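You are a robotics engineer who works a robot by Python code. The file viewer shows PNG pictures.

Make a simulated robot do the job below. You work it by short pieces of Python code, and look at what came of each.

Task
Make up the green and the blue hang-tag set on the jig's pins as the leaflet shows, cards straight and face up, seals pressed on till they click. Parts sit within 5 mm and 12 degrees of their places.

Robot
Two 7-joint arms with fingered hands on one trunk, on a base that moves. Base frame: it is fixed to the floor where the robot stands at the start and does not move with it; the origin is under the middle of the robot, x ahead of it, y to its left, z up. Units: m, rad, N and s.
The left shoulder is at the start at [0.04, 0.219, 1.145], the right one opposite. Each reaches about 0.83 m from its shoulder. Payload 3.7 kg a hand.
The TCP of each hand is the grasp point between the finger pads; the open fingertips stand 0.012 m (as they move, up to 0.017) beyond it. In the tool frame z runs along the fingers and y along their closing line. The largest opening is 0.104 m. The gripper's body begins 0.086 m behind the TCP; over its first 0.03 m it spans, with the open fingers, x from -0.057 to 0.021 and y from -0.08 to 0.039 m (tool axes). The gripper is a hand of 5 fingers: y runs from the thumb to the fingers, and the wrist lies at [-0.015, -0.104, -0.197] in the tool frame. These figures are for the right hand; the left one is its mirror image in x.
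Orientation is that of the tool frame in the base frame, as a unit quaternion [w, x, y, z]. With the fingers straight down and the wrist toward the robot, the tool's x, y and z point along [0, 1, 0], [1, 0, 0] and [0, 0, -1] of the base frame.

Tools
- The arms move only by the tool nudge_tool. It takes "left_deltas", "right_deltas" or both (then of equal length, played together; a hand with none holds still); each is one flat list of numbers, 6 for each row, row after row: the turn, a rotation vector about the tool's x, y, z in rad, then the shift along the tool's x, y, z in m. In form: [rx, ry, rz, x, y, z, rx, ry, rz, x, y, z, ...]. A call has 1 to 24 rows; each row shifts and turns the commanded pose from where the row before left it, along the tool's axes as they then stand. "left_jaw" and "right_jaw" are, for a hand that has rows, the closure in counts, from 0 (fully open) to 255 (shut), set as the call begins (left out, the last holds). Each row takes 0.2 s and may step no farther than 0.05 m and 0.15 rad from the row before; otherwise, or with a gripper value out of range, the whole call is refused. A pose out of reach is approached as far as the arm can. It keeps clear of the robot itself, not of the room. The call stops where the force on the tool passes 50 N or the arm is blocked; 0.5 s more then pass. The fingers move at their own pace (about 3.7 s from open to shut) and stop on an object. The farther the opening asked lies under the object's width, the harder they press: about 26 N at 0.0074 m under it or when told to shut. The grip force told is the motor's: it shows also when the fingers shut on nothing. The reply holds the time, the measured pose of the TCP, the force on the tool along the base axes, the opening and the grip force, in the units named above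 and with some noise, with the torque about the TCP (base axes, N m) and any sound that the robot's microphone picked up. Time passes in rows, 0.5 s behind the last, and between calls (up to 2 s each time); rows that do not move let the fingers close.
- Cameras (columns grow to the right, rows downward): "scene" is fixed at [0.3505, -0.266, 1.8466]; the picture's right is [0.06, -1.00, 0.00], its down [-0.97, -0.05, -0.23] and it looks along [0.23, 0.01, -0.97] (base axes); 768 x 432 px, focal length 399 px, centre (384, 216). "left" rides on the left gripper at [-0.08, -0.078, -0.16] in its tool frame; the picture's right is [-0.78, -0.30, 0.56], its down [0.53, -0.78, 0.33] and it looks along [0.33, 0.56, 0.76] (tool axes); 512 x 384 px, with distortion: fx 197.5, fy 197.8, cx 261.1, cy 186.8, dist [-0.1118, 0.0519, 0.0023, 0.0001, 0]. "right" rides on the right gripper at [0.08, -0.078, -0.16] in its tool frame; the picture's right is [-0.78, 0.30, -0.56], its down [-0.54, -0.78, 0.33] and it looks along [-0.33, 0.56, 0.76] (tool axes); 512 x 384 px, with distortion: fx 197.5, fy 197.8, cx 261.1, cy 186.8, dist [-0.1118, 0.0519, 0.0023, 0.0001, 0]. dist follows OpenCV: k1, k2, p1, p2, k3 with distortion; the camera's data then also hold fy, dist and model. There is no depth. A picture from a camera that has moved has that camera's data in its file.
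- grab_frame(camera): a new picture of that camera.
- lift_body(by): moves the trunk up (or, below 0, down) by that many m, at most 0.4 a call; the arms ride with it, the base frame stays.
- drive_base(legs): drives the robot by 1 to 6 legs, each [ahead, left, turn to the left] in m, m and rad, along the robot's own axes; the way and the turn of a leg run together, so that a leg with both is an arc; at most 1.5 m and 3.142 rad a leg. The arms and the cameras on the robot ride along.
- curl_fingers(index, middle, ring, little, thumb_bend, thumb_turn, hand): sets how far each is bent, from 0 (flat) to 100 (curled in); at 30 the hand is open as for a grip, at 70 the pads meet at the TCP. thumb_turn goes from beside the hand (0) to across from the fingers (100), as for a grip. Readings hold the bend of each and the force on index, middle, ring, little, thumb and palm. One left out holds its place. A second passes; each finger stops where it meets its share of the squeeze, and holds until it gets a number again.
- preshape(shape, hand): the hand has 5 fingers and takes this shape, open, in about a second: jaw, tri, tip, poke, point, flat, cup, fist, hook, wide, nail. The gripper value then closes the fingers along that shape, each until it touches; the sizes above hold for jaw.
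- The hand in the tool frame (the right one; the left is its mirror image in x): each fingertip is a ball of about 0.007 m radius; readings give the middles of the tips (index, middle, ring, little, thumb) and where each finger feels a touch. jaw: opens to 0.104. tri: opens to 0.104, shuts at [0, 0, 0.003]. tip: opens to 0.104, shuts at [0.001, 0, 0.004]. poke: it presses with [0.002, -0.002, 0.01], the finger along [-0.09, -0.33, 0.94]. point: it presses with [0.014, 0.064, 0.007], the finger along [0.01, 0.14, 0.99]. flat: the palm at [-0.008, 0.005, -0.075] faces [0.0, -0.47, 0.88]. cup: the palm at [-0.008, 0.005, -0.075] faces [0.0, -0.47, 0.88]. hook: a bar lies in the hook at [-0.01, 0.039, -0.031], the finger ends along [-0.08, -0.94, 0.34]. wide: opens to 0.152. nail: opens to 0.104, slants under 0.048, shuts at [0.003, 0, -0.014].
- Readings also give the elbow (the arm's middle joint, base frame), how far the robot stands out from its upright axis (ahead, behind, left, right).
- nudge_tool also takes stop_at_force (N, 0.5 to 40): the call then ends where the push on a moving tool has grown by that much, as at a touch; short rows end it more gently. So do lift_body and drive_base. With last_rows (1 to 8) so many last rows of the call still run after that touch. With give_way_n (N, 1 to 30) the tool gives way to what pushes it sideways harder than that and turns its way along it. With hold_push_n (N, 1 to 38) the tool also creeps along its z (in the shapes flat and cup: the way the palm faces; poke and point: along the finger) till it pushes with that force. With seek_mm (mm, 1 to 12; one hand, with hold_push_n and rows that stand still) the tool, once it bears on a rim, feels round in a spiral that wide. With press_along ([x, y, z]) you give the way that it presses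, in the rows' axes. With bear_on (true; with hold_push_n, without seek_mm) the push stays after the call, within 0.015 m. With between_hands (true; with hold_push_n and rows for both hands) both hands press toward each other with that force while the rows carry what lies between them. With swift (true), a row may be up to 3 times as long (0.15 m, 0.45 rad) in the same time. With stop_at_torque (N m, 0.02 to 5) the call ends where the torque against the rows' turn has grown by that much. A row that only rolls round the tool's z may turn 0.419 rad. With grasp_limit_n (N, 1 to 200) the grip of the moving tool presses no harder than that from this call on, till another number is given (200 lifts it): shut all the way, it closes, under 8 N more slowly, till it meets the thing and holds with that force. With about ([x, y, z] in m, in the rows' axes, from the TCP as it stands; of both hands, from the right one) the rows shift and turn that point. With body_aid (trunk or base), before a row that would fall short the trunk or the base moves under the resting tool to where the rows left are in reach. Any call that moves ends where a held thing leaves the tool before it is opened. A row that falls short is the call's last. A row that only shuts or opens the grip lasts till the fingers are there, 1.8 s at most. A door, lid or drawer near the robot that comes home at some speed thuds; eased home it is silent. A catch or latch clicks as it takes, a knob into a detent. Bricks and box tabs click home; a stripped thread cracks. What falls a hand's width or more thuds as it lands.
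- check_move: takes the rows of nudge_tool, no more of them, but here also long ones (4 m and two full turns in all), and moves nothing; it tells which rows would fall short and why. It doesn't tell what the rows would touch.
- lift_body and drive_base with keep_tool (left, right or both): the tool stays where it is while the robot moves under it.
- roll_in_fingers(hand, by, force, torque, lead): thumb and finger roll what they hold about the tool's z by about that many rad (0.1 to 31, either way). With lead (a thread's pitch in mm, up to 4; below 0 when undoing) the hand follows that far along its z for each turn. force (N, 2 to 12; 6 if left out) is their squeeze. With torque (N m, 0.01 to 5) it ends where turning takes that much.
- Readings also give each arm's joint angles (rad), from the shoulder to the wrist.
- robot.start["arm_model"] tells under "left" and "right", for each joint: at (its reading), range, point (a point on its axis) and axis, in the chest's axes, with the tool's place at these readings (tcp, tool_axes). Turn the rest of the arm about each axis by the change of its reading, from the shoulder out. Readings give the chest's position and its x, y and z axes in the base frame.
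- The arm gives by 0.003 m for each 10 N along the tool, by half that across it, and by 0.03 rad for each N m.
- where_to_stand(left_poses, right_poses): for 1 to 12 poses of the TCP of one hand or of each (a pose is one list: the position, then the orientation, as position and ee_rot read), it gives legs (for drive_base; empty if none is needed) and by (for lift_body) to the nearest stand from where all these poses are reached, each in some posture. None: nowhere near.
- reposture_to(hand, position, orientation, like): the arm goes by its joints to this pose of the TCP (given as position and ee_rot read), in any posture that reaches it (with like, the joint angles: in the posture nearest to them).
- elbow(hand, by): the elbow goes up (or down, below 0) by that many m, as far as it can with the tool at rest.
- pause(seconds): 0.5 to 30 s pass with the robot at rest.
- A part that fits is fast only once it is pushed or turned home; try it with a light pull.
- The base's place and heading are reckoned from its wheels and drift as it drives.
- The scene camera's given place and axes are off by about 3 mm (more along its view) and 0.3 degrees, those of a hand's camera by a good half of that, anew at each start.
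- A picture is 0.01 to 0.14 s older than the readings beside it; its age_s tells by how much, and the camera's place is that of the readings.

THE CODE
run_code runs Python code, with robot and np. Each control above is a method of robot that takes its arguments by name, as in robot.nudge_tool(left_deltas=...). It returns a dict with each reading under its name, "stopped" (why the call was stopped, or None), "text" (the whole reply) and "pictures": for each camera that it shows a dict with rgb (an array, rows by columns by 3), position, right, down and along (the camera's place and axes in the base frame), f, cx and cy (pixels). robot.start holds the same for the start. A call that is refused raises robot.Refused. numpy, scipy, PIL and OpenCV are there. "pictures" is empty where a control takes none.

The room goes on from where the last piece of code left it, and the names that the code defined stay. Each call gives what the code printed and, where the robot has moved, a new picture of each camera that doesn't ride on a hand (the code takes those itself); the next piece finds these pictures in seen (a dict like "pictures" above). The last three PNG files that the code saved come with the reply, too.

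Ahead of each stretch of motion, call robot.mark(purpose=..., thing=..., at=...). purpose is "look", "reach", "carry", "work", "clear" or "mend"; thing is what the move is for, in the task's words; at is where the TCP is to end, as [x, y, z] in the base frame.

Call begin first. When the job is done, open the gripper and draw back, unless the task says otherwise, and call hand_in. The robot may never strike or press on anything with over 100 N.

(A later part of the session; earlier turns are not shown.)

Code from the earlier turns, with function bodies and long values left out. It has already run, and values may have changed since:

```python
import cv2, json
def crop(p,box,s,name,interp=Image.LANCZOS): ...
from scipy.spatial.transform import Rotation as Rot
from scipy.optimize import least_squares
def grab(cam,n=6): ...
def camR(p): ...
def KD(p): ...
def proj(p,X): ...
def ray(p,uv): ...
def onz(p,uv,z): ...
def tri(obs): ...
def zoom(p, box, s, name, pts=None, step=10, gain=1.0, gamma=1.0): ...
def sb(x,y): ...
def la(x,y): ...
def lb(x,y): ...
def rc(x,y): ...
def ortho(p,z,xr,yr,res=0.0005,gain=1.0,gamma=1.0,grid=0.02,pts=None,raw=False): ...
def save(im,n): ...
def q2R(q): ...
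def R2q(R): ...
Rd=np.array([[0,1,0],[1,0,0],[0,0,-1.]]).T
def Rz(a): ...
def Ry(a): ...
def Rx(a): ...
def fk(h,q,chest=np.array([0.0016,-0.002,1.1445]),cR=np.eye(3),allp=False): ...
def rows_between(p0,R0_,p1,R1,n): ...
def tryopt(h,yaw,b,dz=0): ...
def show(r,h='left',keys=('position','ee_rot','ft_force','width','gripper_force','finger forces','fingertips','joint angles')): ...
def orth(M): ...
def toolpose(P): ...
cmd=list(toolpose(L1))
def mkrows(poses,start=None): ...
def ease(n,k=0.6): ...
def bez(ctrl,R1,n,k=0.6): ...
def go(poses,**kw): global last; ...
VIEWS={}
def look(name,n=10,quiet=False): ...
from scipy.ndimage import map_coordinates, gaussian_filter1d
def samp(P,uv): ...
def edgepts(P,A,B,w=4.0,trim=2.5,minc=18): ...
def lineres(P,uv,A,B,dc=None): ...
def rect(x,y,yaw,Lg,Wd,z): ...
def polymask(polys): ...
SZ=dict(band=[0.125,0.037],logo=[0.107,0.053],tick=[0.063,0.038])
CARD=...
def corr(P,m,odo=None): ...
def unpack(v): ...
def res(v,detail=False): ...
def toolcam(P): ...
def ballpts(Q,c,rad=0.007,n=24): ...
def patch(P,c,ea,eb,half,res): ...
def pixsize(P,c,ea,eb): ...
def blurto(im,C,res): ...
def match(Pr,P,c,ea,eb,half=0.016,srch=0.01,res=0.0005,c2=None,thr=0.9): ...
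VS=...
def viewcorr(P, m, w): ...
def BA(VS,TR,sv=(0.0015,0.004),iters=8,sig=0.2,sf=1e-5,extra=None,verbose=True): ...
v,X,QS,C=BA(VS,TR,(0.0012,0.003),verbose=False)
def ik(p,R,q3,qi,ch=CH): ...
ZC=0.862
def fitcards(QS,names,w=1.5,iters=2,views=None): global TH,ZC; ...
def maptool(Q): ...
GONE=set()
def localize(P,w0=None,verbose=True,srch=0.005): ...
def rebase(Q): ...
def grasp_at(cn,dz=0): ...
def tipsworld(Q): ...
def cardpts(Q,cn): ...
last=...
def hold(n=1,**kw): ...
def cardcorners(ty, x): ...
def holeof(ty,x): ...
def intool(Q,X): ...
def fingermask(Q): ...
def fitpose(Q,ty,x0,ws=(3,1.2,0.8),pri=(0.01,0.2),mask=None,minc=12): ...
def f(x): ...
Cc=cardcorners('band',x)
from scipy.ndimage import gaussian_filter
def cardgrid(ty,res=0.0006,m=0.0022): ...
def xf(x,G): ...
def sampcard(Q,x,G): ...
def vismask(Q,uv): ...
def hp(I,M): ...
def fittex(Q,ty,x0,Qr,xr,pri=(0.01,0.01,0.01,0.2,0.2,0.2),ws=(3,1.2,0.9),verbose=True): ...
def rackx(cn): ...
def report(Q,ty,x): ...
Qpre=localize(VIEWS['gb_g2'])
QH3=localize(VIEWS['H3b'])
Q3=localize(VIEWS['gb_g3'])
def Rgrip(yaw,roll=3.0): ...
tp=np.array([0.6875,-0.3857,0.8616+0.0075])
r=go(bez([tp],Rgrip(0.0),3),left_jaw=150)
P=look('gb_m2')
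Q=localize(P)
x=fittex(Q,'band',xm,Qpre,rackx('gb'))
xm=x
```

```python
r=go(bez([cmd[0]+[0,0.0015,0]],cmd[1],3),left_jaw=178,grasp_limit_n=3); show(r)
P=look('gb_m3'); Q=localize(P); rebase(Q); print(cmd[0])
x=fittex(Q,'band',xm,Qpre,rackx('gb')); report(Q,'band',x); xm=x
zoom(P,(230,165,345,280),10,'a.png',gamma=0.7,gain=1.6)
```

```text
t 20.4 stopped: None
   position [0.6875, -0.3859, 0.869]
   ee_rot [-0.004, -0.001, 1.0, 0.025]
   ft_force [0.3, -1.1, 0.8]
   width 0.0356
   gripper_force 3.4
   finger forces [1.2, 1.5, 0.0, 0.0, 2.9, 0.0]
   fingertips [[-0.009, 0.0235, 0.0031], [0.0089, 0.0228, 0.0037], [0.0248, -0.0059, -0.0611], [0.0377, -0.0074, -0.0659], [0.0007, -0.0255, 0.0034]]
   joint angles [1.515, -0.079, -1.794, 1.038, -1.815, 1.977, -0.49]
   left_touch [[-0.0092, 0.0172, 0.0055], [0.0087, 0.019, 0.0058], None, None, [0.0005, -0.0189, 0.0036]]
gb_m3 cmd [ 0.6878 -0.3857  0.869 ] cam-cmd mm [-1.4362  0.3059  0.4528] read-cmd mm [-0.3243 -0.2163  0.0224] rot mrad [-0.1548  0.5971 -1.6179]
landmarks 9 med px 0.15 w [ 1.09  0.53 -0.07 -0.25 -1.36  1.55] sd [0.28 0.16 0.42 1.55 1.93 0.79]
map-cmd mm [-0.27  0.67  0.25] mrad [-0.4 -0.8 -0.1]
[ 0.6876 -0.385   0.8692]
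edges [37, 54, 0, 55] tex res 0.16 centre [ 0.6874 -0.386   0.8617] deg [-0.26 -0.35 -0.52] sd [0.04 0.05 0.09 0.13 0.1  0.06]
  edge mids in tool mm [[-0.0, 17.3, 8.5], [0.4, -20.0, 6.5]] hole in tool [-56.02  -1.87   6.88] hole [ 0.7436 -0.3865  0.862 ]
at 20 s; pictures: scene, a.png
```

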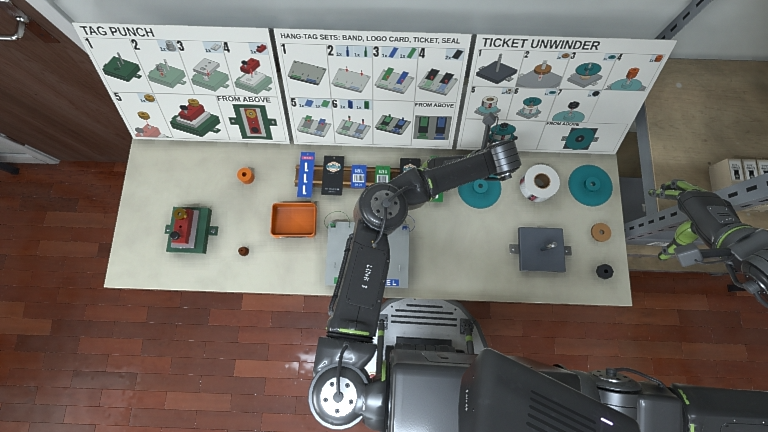

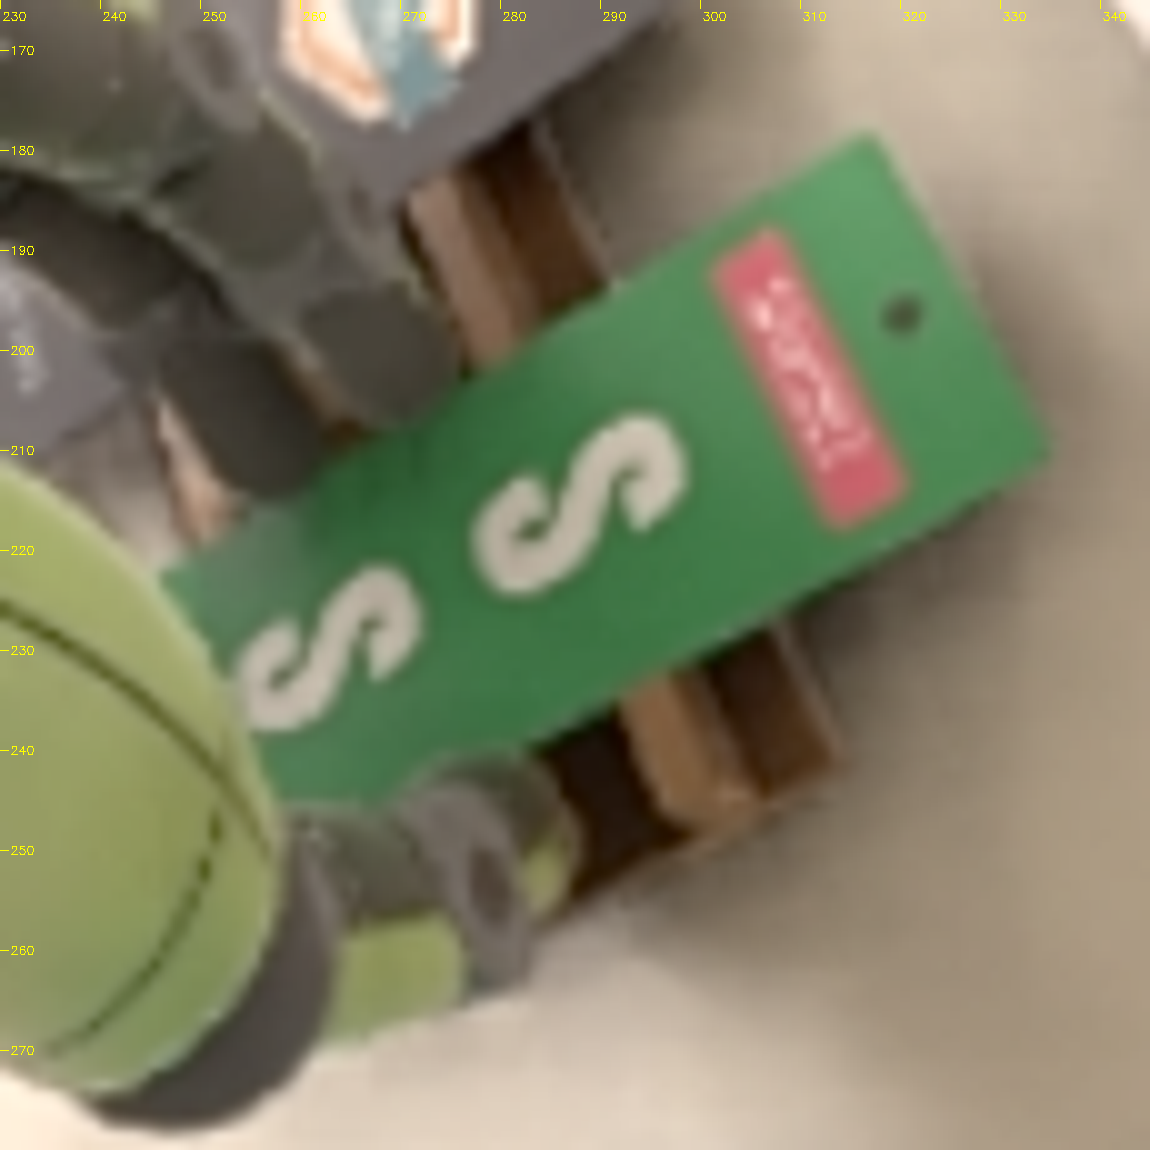

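```python
def oo(px,py,P): # pixel of the first ortho pictures back to camera pixel
    return proj(P,[0.76-px*0+-py*0.00035,0.04-px*0.00035,0.861])[0]
for n,o in dict(
 jigFL=[('S0',441,566),('L0',459,590),('R0',436,562)],
 jigNL=[('S0',452,1023),('R0',447,1030)],
 jigNR=[('S0',1032,1008),('R0',1043,1018)],
 jigFR=[('S0',1020,551),('R0',1033,548)],
 slotG=[('S0',593,562),('L0',616,587)],
 pinG=[('S0',594,599),('L0',617,622),('R0',592,601)],
 pinB=[('S0',873,591),('R0',879,594)],
 labG1=[('S0',515,962),('R0',511,972)],
 labB2=[('S0',969,997),('R0',976,1009)],
 sealGtop=[('S0',467,582),('L0',510,620),('R0',447,555)],
 sealBtop=[('S0',991,574),('R0',1006,546)],
 ).items():
    print(n,*tri([(QS[k],oo(a,b,VS[k][0])) for k,a,b in o]))
save(np.vstack([ortho(QS[k],0.874,(0.525,0.575),(-0.335,-0.105),0.00016,grid=0.01) for k in('S0','L0','R0')]),'a.png')
```

```text
jigFL [ 0.5546 -0.1187  0.8763] [ 0.0856 -0.1011  0.0383 -0.0632 -0.2007  0.0178]
jigNL [ 0.397  -0.1236  0.8763] [ 0.3225 -0.2113 -0.2317  0.0063]
jigNR [ 0.4021 -0.3238  0.8793] [ 0.2367  0.1012 -0.1454 -0.1722]
jigFR [ 0.5596 -0.3191  0.8791] [ 0.2742  0.0652 -0.2057 -0.1913]
slotG [ 0.5558 -0.1711  0.8768] [-0.0035  0.0127 -0.0016 -0.007 ]
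pinG [ 0.5439 -0.1716  0.875 ] [ 0.1606 -0.1576 -0.0419  0.3542  0.3307 -0.1386]
pinB [ 0.5467 -0.2681  0.8742] [ 0.1162  0.0106 -0.0884 -0.0653]
labG1 [ 0.4179 -0.1443  0.8731] [ 0.0592 -0.0286 -0.0436 -0.0054]
labB2 [ 0.4062 -0.302   0.8747] [ 0.1335  0.0398 -0.0852 -0.0842]
sealGtop [ 0.5426 -0.1307  0.8997] [-0.1271  0.5913 -0.1224 -0.0724  0.3282 -0.1104]
sealBtop [ 0.5479 -0.3082  0.8972] [ 0.1924  0.0407 -0.1416 -0.1267]
at 20 s; pictures: a.png
```

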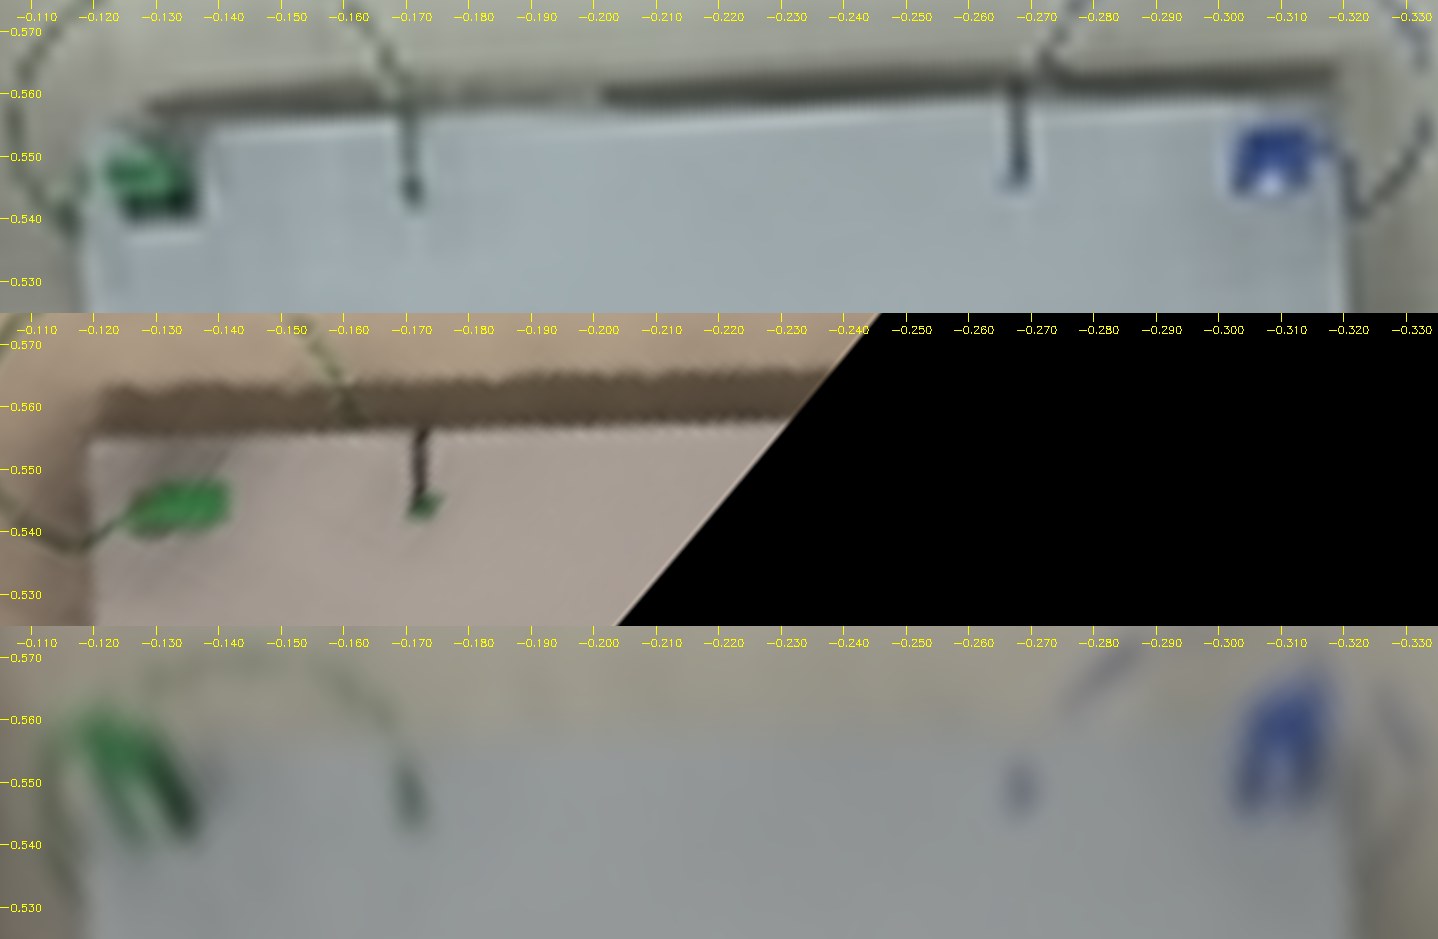

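```python
YJ=1.45
def inhand(Q,ty,x):
    p,R=maptool(Q); return R.T@(holeof(ty,x)-p),R.T@Rot.from_rotvec(x[3:]).as_matrix()
def tool_for(ih,H,pitch,yaw=None,roll=0):
    Rc=Rz(YJ if yaw is None else yaw)@Ry(pitch)@Rx(roll); R=Rc@ih[1].T; return np.array(H)-R@ih[0],R
def predict(Q,ty,ih):
    p,R=maptool(Q); Rc=R@ih[1]; return np.r_[p+R@ih[0]-Rc@[SZ[ty][0]/2-0.006,0,0],Rot.from_matrix(Rc).as_rotvec()]
ih=inhand(Q,'band',xm)
_,R1_=tool_for(ih,[0,0,0],3)
robot.mark(purpose='carry',thing='green band',at=[0.488,-0.172,0.892])
p0=cmd[0].copy()
poses=bez([p0+[0,0,0.05],p0+[0,0,0.09],[0.56,-0.29,0.945],[0.508,-0.224,0.926]],R1_,14,k=0.85)
print(np.array([p for p,_ in poses])); print(robot.check_move(left_deltas=mkrows(poses))['text'])
r=go(poses); show(r)
P=look('J1',16); Q=localize(P); rebase(Q); print(cmd[0])
x=fittex(Q,'band',predict(Q,'band',ih),Qpre,rackx('gb')); report(Q,'band',x)
zoom(P,(150,0,512,384),3,'a.png',step=20,gamma=0.8)
save(ortho(Q,0.875,(0.50,0.60),(-0.335,-0.105),0.00016,grid=0.01),'b.png')
```

```text
[[ 0.6875 -0.385   0.8759]
 [ 0.687  -0.3846  0.8889]
 [ 0.6836 -0.382   0.9067]
 [ 0.6724 -0.3734  0.9241]
 [ 0.6541 -0.3589  0.935 ]
 [ 0.6327 -0.3416  0.9403]
 [ 0.6104 -0.3231  0.942 ]
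 [ 0.5883 -0.3041  0.9414]
 [ 0.5675 -0.2854  0.9394]
 [ 0.5487 -0.2678  0.9365]
 [ 0.5328 -0.252   0.9332]
 [ 0.5205 -0.2387  0.93  ]
 [ 0.5121 -0.229   0.9274]
 [ 0.508  -0.224   0.926 ]]
every row is in reach
left fingertips at the last pose, as now bent (base frame): [[0.516, -0.201, 0.923], [0.498, -0.201, 0.925], [0.487, -0.234, 0.988], [0.475, -0.236, 0.993], [0.508, -0.25, 0.921]]
STOPPED stopped in row 4 (left hand): the held thing left the tool; the commanded pose is now the measured one
t 21.4 stopped: stopped in row 4 (left hand): the held thing left the tool; the commanded pose is now the measured one
   position [0.6824, -0.3817, 0.9076]
   ee_rot [-0.004, -0.001, 1.0, 0.025]
   ft_force [0.8, 0.1, -0.7]
   width 0.0303
   gripper_force 0.0
   finger forces [0.0, 0.1, 0.0, 0.0, 0.0, 0.0]
   fingertips [[-0.0085, 0.0226, 0.0041], [0.0085, 0.0222, 0.0037], [0.0246, -0.0057, -0.0578], [0.0374, -0.0073, -0.0625], [0.0009, -0.0238, 0.0032]]
   joint angles [1.621, -0.051, -1.813, 1.115, -1.709, 2.005, -0.469]
J1 cmd [ 0.508 -0.224  0.926] cam-cmd mm [ 174.2977 -157.8883  -18.8346] read-cmd mm [ 174.4 -157.7  -18.4] rot mrad [ -4.5214 -56.1037 -34.5397]
landmarks 14 med px 0.15 w [ 0.73  0.57  0.31  1.2  -2.24  0.69] sd [0.28 0.18 0.34 1.18 1.45 0.67]
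map-cmd mm [ 175.32 -157.19  -18.6 ] mrad [ -3.3 -58.3 -33.9]
[ 0.6833 -0.3812  0.9074]
edges [13, 0, 0, 51] tex res 1.00 centre [ 0.6781 -0.3777  0.8883] deg [-7.04  4.23  4.7 ] sd [0.04 0.06 0.11 0.14 0.12 0.06]
  edge mids in tool mm [[6.7, 20.8, 22.4], [3.6, -15.8, 16.1]] hole in tool [-50.74   6.52  23.65] hole [ 0.7339 -0.3734  0.8839]
at 21 s; pictures: scene, a.png, b.png
```

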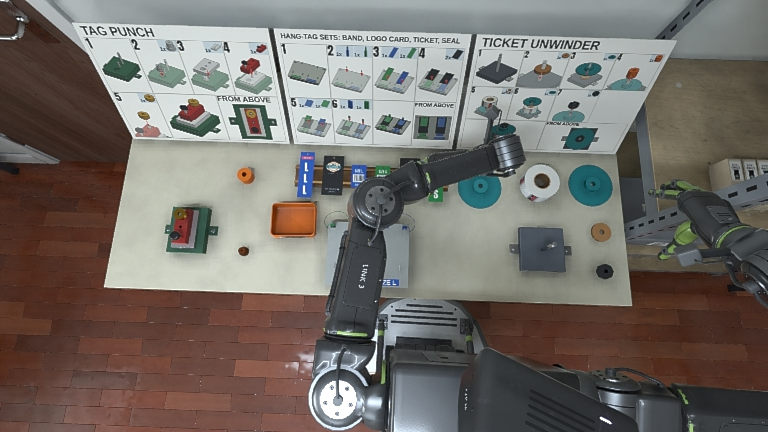

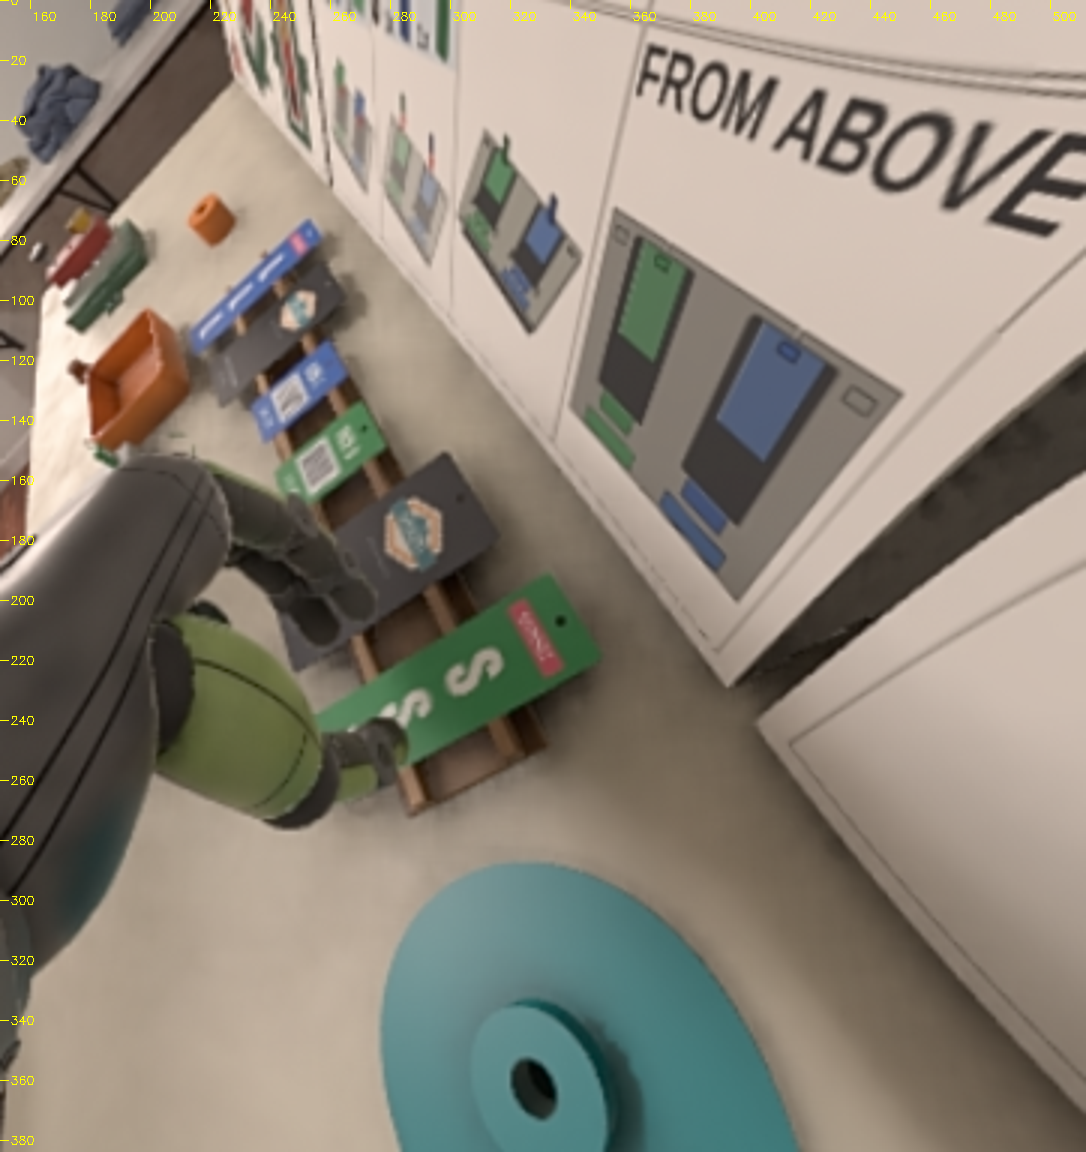

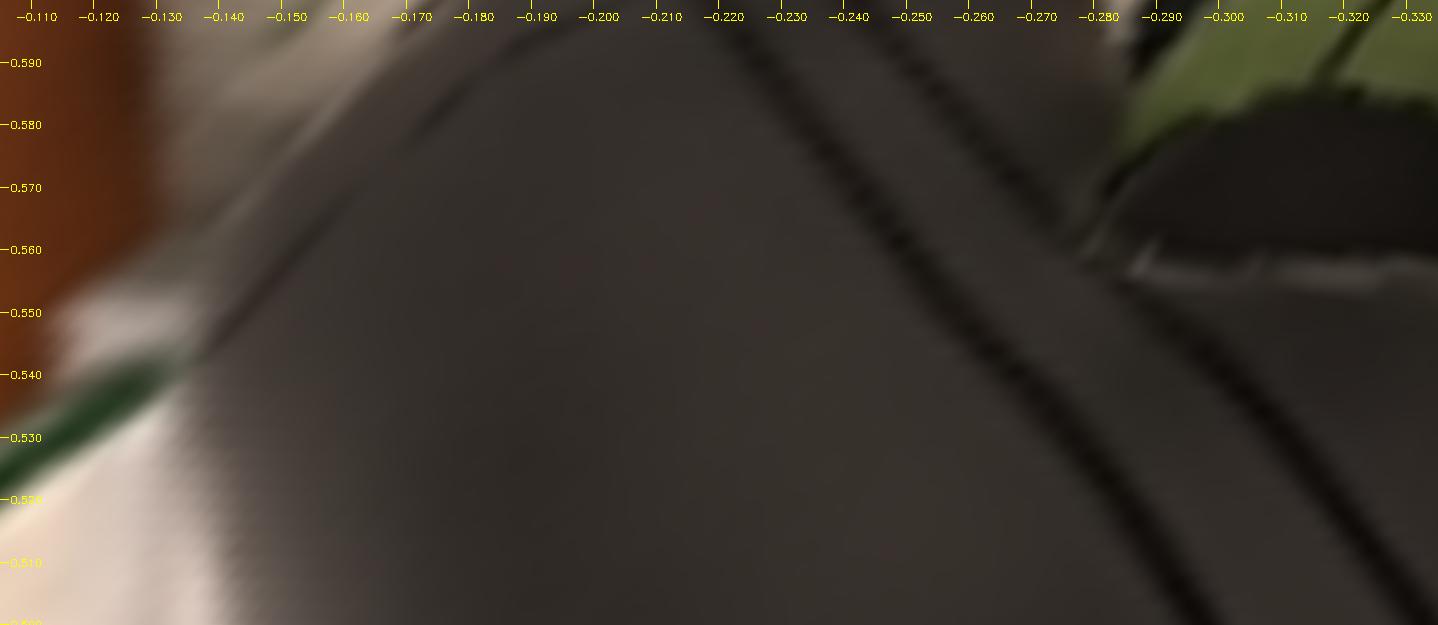

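```python
x=fittex(Q,'band',np.r_[0.685,-0.383,ZC,0,0,0],QH3,rackx('gb'),ws=(5,3,1.5,1),pri=(0.01,0.01,0.0003,0.005,0.005,0.2)); xm=x
print(last['text'])
tp=np.array([xm[0],xm[1],0.895])
robot.mark(purpose='mend',thing='green band',at=list(tp))
last=robot.preshape(shape='nail',hand='left'); show(last); print(last['left_bend'])
PN0=look('N0')
r=go(bez([tp],Rgrip(np.degrees(xm[5]),0),6),left_jaw=140); show(r); print(r['left_bend'])
P=look('N1',16); Q=localize(P); rebase(Q); print(cmd[0])
save(np.hstack([zoom(p,(190,140,320,310),6,None,gamma=0.7,gain=1.4) for p in(PN0,P)]),'a.png')
Rv=grab('right',10);zoom(Rv,(0,0,140,125),9,'b.png',gamma=0.7,gain=1.4)
```

```text
edges [34, 69, 0, 84] tex res 0.18 centre [ 0.6872 -0.3843  0.8618] deg [-0.17 -0.07  0.99] sd [0.03 0.05 0.1  0.14 0.13 0.06]
t: 21.4
left_position: [0.6824, -0.3817, 0.9076]
left_ee_rot: [-0.004, -0.001, 1.0, 0.025]
left_ft_force: [0.8, 0.1, -0.7]
left_moment: [0.03, -0.01, -0.01]
left_width: 0.0303
left_gripper_force: 0.0
left_shape: tri
left_bend: [57.0, 57.0, 97.0, 97.0, 58.0, 100.0]
left_finger forces: [0.0, 0.1, 0.0, 0.0, 0.0, 0.0]
left_fingertips: [[-0.0085, 0.0226, 0.0041], [0.0085, 0.0222, 0.0037], [0.0246, -0.0057, -0.0578], [0.0374, -0.0073, -0.0625], [0.0009, -0.0238, 0.0032]]
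left_joint angles: [1.621, -0.051, -1.813, 1.115, -1.709, 2.005, -0.469]
left_elbow: [0.5266, -0.2426, 1.1569]
right_position: [0.5324, -0.765, 1.1351]
right_ee_rot: [-0.001, 0.706, 0.709, 0.0]
right_ft_force: [0.4, 0.4, 0.9]
right_moment: [0.01, 0.02, 0.02]
right_width: 0.1035
right_gripper_force: 0.1
right_shape: jaw
right_bend: [30.0, 30.0, 30.0, 30.0, 30.0, 97.0]
right_finger forces: [0.0, 0.0, 0.1, 0.0, 0.0, 0.1]
right_fingertips: [[0.0059, 0.0577, 0.0031], [-0.0107, 0.0585, 0.0032], [-0.0278, 0.0588, -0.0002], [-0.043, 0.0567, -0.0194], [0.0001, -0.0589, 0.0021]]
right_joint angles: [0.168, 1.775, 0.469, 2.199, -1.433, 1.452, -2.428]
right_elbow: [0.2215, -0.9538, 1.2183]
left joints allow a turn about the tool's z of: [2.443, -1.047]
trunk travel left (down, up): [-0.381, 0.09]
robot x, y, heading: [0.1742, -0.4245, 0.008]
stands out: [0.543, 0.356, 0.273, 0.604]
chest position: [0.1747, -0.4282, 1.1433]
chest axes: [[1.0, 0.0047, -0.0012], [-0.0047, 1.0, 0.0021], [0.0012, -0.002, 1.0]]
stopped in row 4 (left hand): the held thing left the tool; the commanded pose is now the measured one
t 22.3 stopped: None
   position [0.6828, -0.3818, 0.9074]
   ee_rot [-0.004, -0.001, 1.0, 0.025]
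   ft_force [0.1, -0.3, -0.1]
   width 0.096
   gripper_force 0.1
   finger forces [0.1, 0.0, 0.1, 0.0, 0.0, 0.0]
   fingertips [[-0.0007, 0.056, 0.0036], [0.0078, -0.0035, -0.0435], [0.0254, -0.0064, -0.0559], [0.0358, -0.0081, -0.0623], [0.0002, -0.0557, 0.0036]]
   joint angles [1.62, -0.051, -1.813, 1.112, -1.709, 2.007, -0.471]
[32.0, 90.0, 95.0, 96.0, 34.0, 98.0]
N0 cmd [ 0.6833 -0.3812  0.9074] cam-cmd mm [-1.8515  0.2554  0.1483] read-cmd mm [-0.5161 -0.6095  0.0017] rot mrad [ 2.5727  2.9454 -0.29  ]
t 24.3 stopped: None
   position [0.6861, -0.3858, 0.8934]
   ee_rot [-0.001, -0.009, 1.0, 0.002]
   ft_force [-1.4, 0.0, -0.1]
   width 0.0503
   gripper_force 2.8
   finger forces [0.0, 0.1, 0.0, 0.0, 0.0, 0.0]
   fingertips [[-0.0015, 0.03, -0.0119], [0.009, -0.0043, -0.0483], [0.0254, -0.0064, -0.0559], [0.0359, -0.0081, -0.0634], [-0.0013, -0.0305, -0.0134]]
   joint angles [1.595, -0.037, -1.805, 1.108, -1.714, 1.962, -0.457]
[60.0, 94.0, 96.0, 97.0, 39.0, 100.0]
N1 cmd [ 0.6872 -0.3843  0.895 ] cam-cmd mm [-1.5549  0.9809 -0.5963] read-cmd mm [-1.0767 -1.5129 -1.6   ] rot mrad [ 3.5469  1.6062 -1.5098]
landmarks 13 med px 0.13 w [ 0.86 -0.09 -0.09 -0.78  1.24  1.32] sd [0.27 0.15 0.37 1.23 1.5  0.62]
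map-cmd mm [-1.    0.66 -0.65] mrad [ 2.8  2.9 -0.2]
[ 0.6862 -0.3836  0.8943]
at 24 s; pictures: scene, a.png, b.png
```

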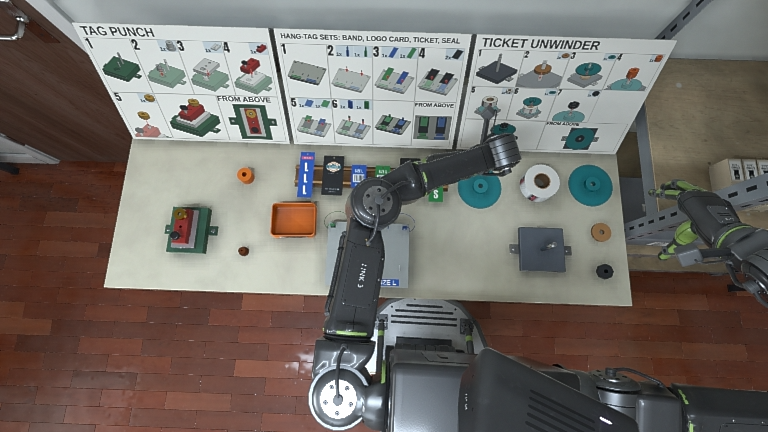

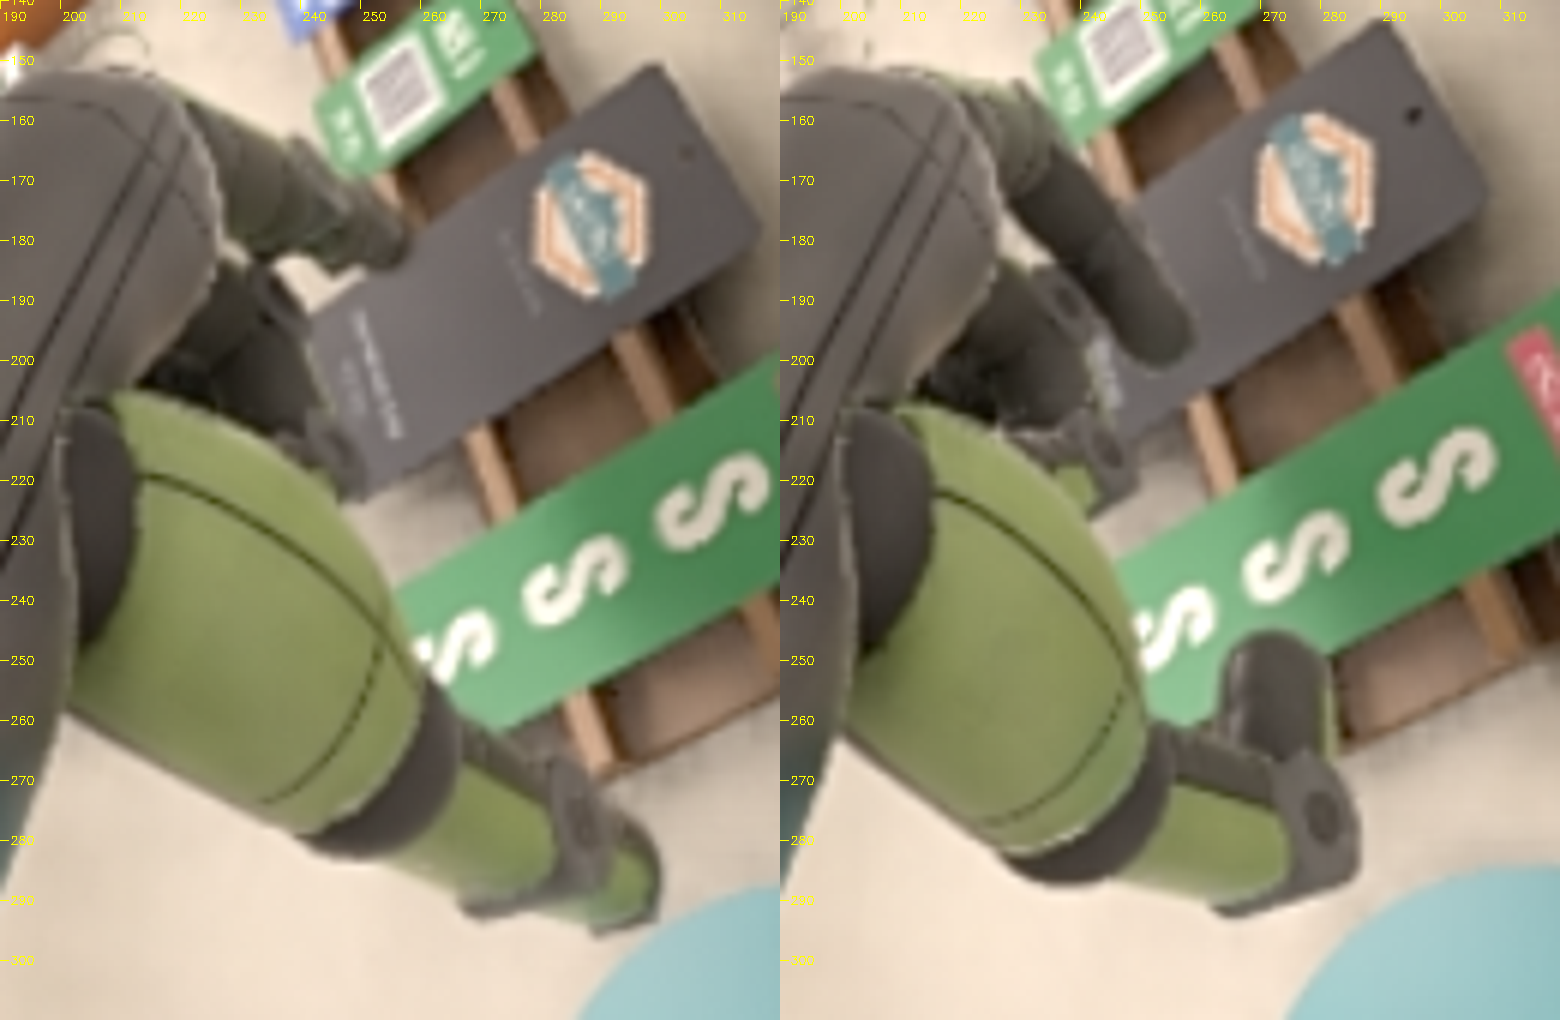

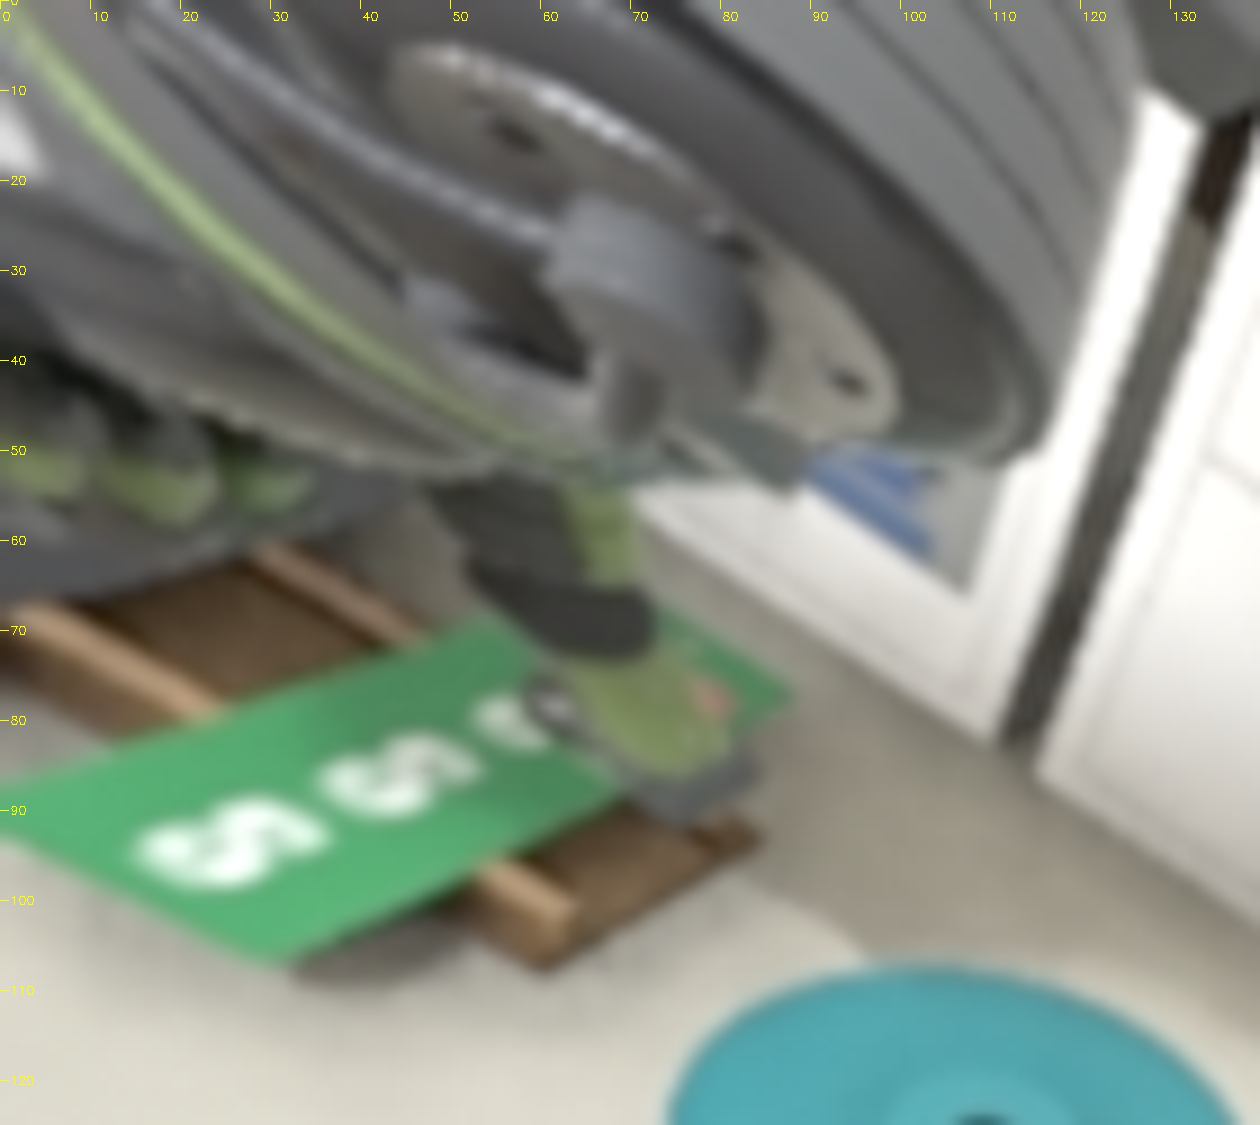

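```python
tp=np.array([xm[0]-0.0005,xm[1]-0.001,0.8575])
robot.mark(purpose='reach',thing='green band',at=list(tp))
r=go(bez([tp],Rgrip(np.degrees(xm[5]),1.4),7),stop_at_force=3); show(r)
P=look('N2',16); Q=localize(P); rebase(Q); print(cmd[0])
x=fittex(Q,'band',xm,Qpre,rackx('gb')); report(Q,'band',x)
zoom(P,(220,165,345,290),9,'a.png',gamma=0.7,gain=1.6,pts=np.vstack([ballpts(Q,c,n=8) for c in tipsworld(Q)[::2]]))
```

```text
t 26.2 stopped: None
   position [0.6872, -0.3878, 0.8577]
   ee_rot [0.002, -0.009, 1.0, 0.012]
   ft_force [-0.4, 0.4, 0.2]
   width 0.0476
   gripper_force 0.0
   finger forces [0.0, 0.0, 0.1, 0.1, 0.0, 0.0]
   fingertips [[-0.0007, 0.031, -0.0138], [0.009, -0.0037, -0.0467], [0.0254, -0.0064, -0.0559], [0.0363, -0.0079, -0.0624], [-0.001, -0.0308, -0.0148]]
   joint angles [1.504, -0.068, -1.796, 1.049, -1.808, 1.95, -0.463]
N2 cmd [ 0.6867 -0.3853  0.8575] cam-cmd mm [-0.0293 -0.0219  0.4713] read-cmd mm [ 0.5233 -2.5129  0.2   ] rot mrad [-1.0944 -2.3912 -0.9209]
landmarks 9 med px 0.09 w [ 0.19 -0.67  0.76 -0.18 -0.32 -0.12] sd [0.23 0.17 0.36 1.39 1.59 0.79]
map-cmd mm [ 0.22 -0.71  1.19] mrad [-1.3 -2.7 -1. ]
[ 0.6869 -0.386   0.8587]
edges [38, 73, 0, 70] tex res 0.13 centre [ 0.6872 -0.3843  0.8619] deg [-0.03 -0.31  0.97] sd [0.04 0.05 0.08 0.12 0.1  0.06]
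  edge mids in tool mm [[-0.4, 20.4, -2.7], [-0.4, -16.9, -3.6]] hole in tool [-56.58   1.77  -3.29] hole [ 0.7434 -0.3834  0.8622]
at 26 s; pictures: scene, a.png
```

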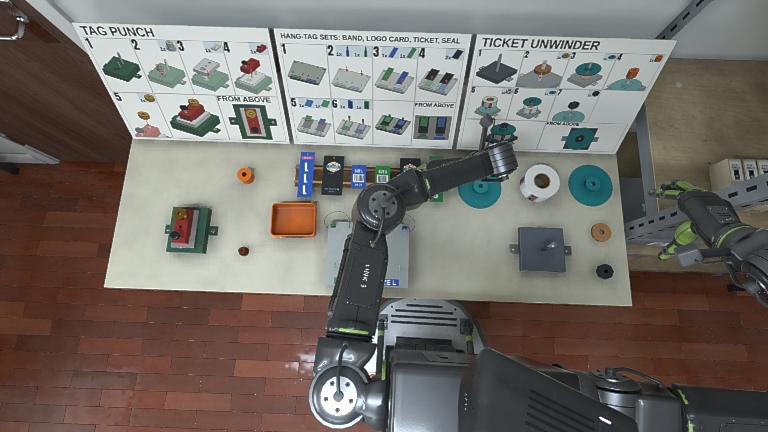

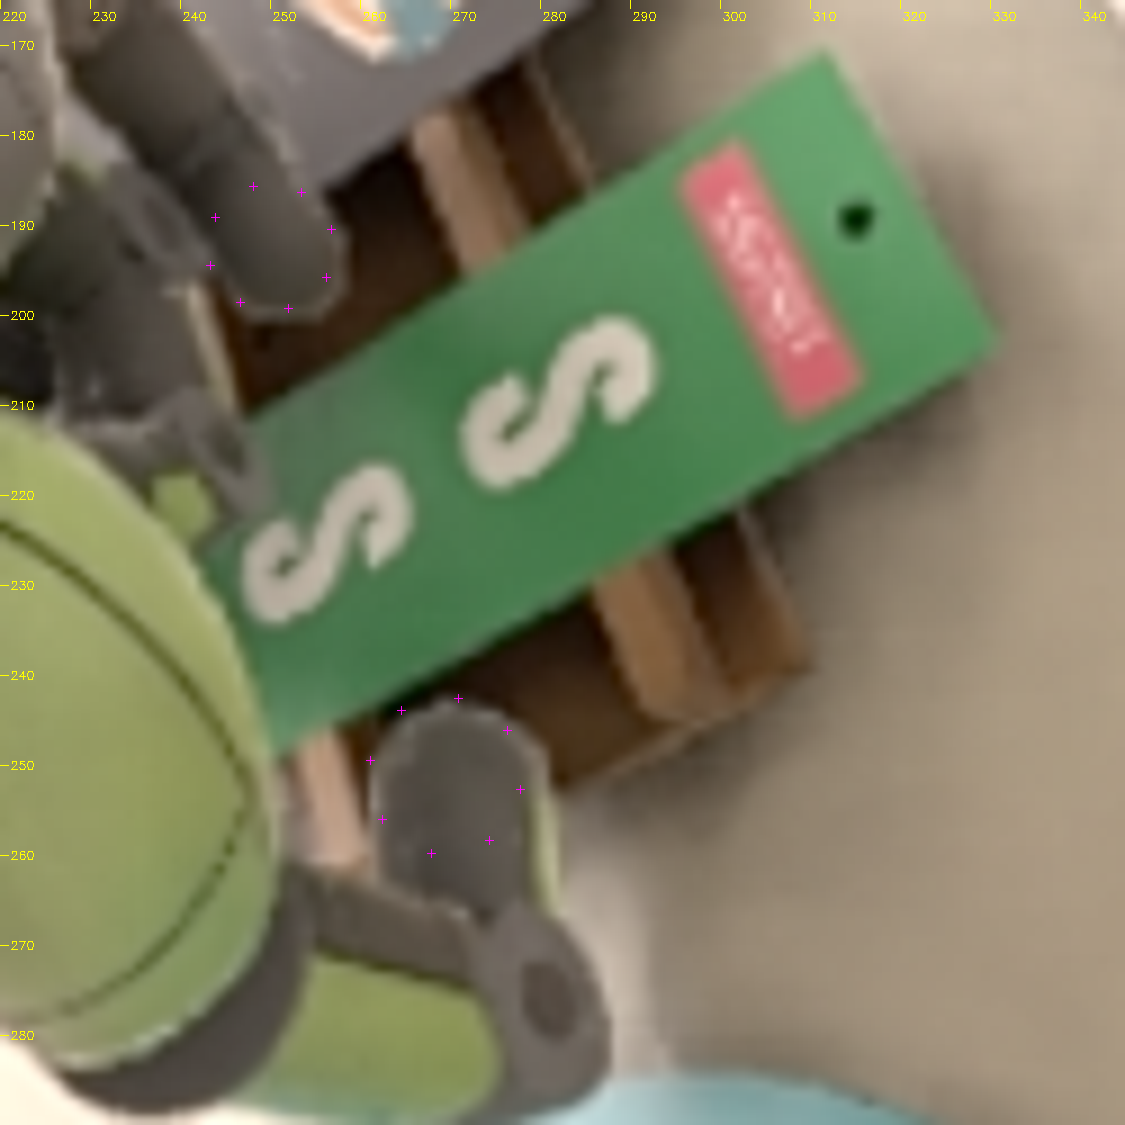

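```python
r=go(bez([cmd[0]+[-0.0003,0.0015,-0.0033]],cmd[1],2)); 
P=look('N3',10); Q=localize(P); rebase(Q); print(cmd[0])
r=hold(1,left_jaw=184,grasp_limit_n=3); show(r)
P=look('N4',16); Q=localize(P); rebase(Q); print(cmd[0])
x=fittex(Q,'band',xm,Qpre,rackx('gb')); report(Q,'band',x)
zoom(P,(220,165,345,290),9,'a.png',gamma=0.7,gain=1.6,pts=np.vstack([ballpts(Q,c,n=8) for c in tipsworld(Q)[::2]]))
```

```text
N3 cmd [ 0.6866 -0.3845  0.8554] cam-cmd mm [-0.5679 -0.309   0.4917] read-cmd mm [ 0.4007 -1.2993  0.311 ] rot mrad [ 2.4237 -0.5684 -0.4191]
landmarks 8 med px 0.14 w [ 0.7   0.2  -0.39 -1.88 -0.31 -0.45] sd [0.24 0.17 0.39 1.47 1.86 0.8 ]
map-cmd mm [ 0.22 -0.37 -0.07] mrad [ 0.5 -0.9 -0.9]
[ 0.6868 -0.3849  0.8553]
t 28.5 stopped: None
   position [0.6868, -0.3859, 0.8557]
   ee_rot [0.002, -0.008, 1.0, 0.012]
   ft_force [0.9, -1.0, 2.0]
   width 0.0304
   gripper_force 3.3
   finger forces [4.4, 0.0, 0.0, 0.1, 3.9, 0.0]
   fingertips [[-0.0013, 0.0225, -0.0139], [0.0082, -0.0031, -0.0515], [0.025, -0.0072, -0.0592], [0.0359, -0.008, -0.0654], [-0.0014, -0.024, -0.0151]]
   joint angles [1.501, -0.063, -1.798, 1.054, -1.81, 1.944, -0.461]
   left_mean force [-0.14, 0.14, 0.6]
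   left_touch [[0.0006, 0.0173, -0.0079], None, None, None, [-0.0019, -0.0195, -0.0087]]
   right_mean force [-0.19, -0.08, 0.11]
N4 cmd [ 0.6868 -0.3849  0.8553] cam-cmd mm [-0.9283  0.6214  0.711 ] read-cmd mm [-0.0145 -1.0313  0.3807] rot mrad [-0.9463  0.0276  1.5612]
landmarks 8 med px 0.14 w [ 0.76 -0.91 -0.06 -0.13 -0.07 -1.48] sd [0.25 0.17 0.39 1.49 1.87 0.81]
map-cmd mm [-0.04 -0.2   0.63] mrad [-1.1 -0.   0.1]
[ 0.6868 -0.3851  0.856 ]
edges [38, 56, 0, 60] tex res 0.16 centre [ 0.6871 -0.3866  0.8618] deg [-0.1  -0.    0.92] sd [0.04 0.04 0.08 0.12 0.11 0.06]
  edge mids in tool mm [[-0.4, 17.2, -5.5], [-0.4, -20.1, -6.4]] hole in tool [-56.57  -1.43  -5.7 ] hole [ 0.7433 -0.3857  0.8618]
at 29 s; pictures: scene, a.png
```

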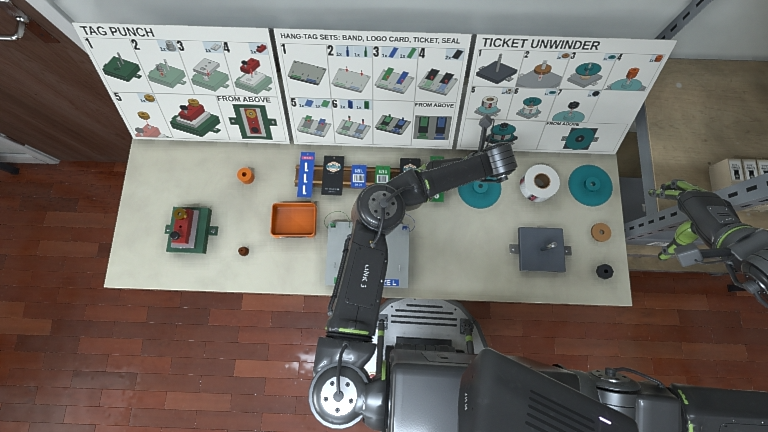

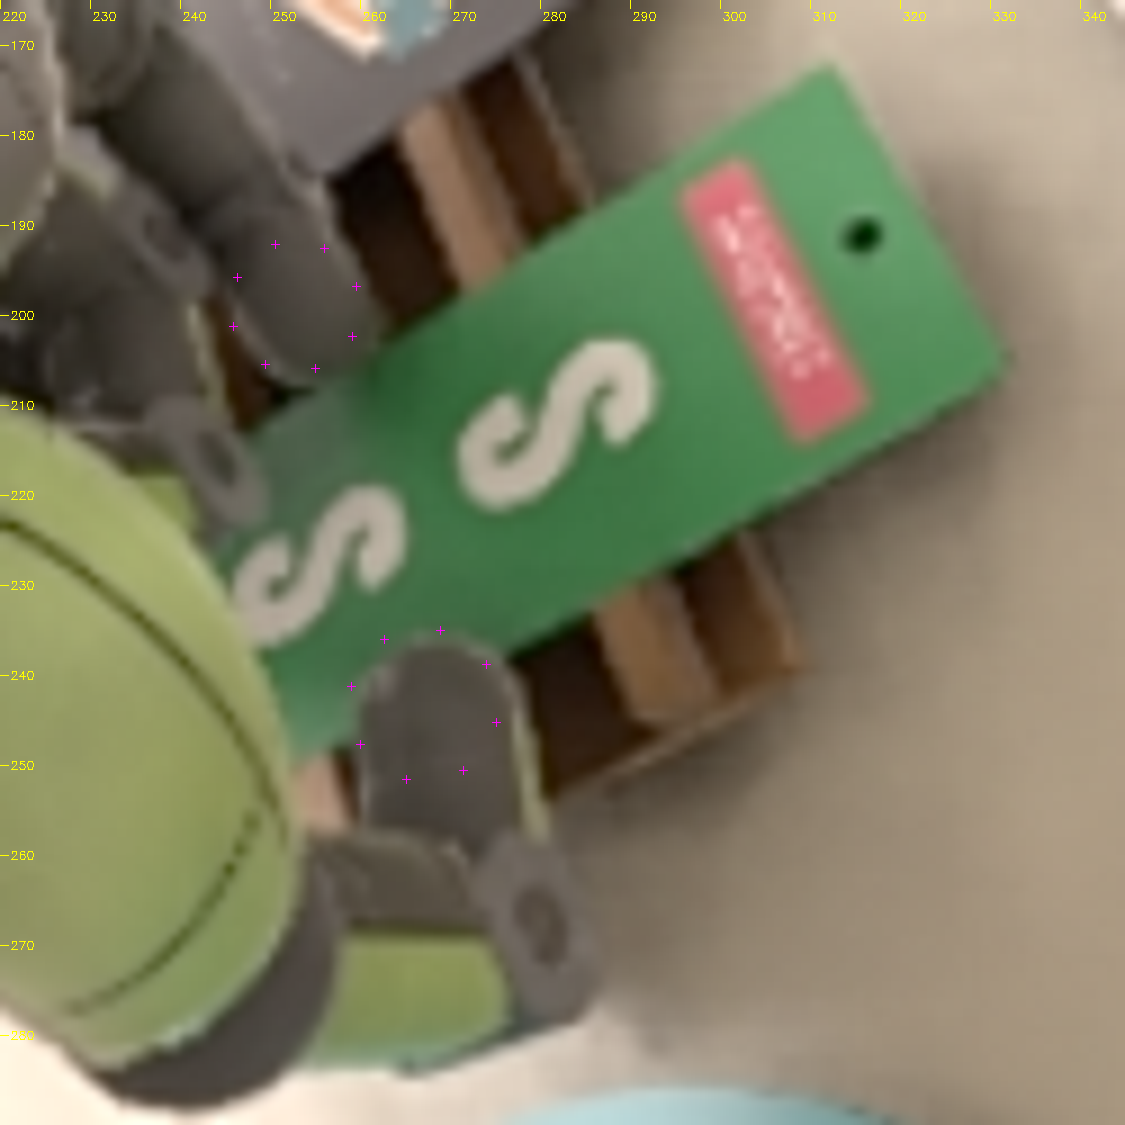

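```python
xm=x; ih=inhand(Q,'band',xm)
robot.mark(purpose='carry',thing='green band',at=[0.488,-0.172,0.88])
r=go(bez([cmd[0]+[0,0,0.006]],cmd[1],2)); show(r)
P=look('N5',16); Q=localize(P); rebase(Q); print(cmd[0])
x=fittex(Q,'band',predict(Q,'band',ih),Qpre,rackx('gb')); report(Q,'band',x)
zoom(P,(220,165,345,290),9,'a.png',gamma=0.7,gain=1.6)
```

```text
t 29.4 stopped: None
   position [0.6854, -0.3857, 0.8604]
   ee_rot [0.002, -0.009, 1.0, 0.012]
   ft_force [-0.2, 0.0, 0.5]
   width 0.0294
   gripper_force 1.9
   finger forces [4.8, 0.0, 0.1, 0.1, 4.1, 0.0]
   fingertips [[-0.0016, 0.0212, -0.0145], [0.0097, -0.0028, -0.0528], [0.0253, -0.0063, -0.0604], [0.0366, -0.0072, -0.0662], [-0.0014, -0.024, -0.0151]]
   joint angles [1.51, -0.059, -1.794, 1.063, -1.805, 1.953, -0.459]
   left_touch [[0.0001, 0.0176, -0.0081], None, None, None, [-0.0038, -0.0193, -0.0079]]
N5 cmd [ 0.6868 -0.3851  0.862 ] cam-cmd mm [-1.5646  1.232  -1.4743] read-cmd mm [-1.3756 -0.6348 -1.5536] rot mrad [1.408  1.8871 0.0822]
landmarks 9 med px 0.09 w [ 1.08 -0.06  0.38 -0.99 -1.72  0.31] sd [0.24 0.15 0.38 1.3  1.68 0.71]
map-cmd mm [-0.24  0.99 -1.31] mrad [0.4 0.2 0.4]
[ 0.6865 -0.3841  0.8606]
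edges [37, 55, 0, 61] tex res 0.15 centre [ 0.687  -0.3856  0.8662] deg [ 1.37 -0.31  0.76] sd [0.04 0.05 0.08 0.13 0.11 0.06]
  edge mids in tool mm [[-0.5, 17.3, -5.6], [-0.4, -20.1, -5.5]] hole in tool [-56.65  -1.55  -5.68] hole [ 0.7432 -0.3849  0.8665]
at 29 s; pictures: scene, a.png
```

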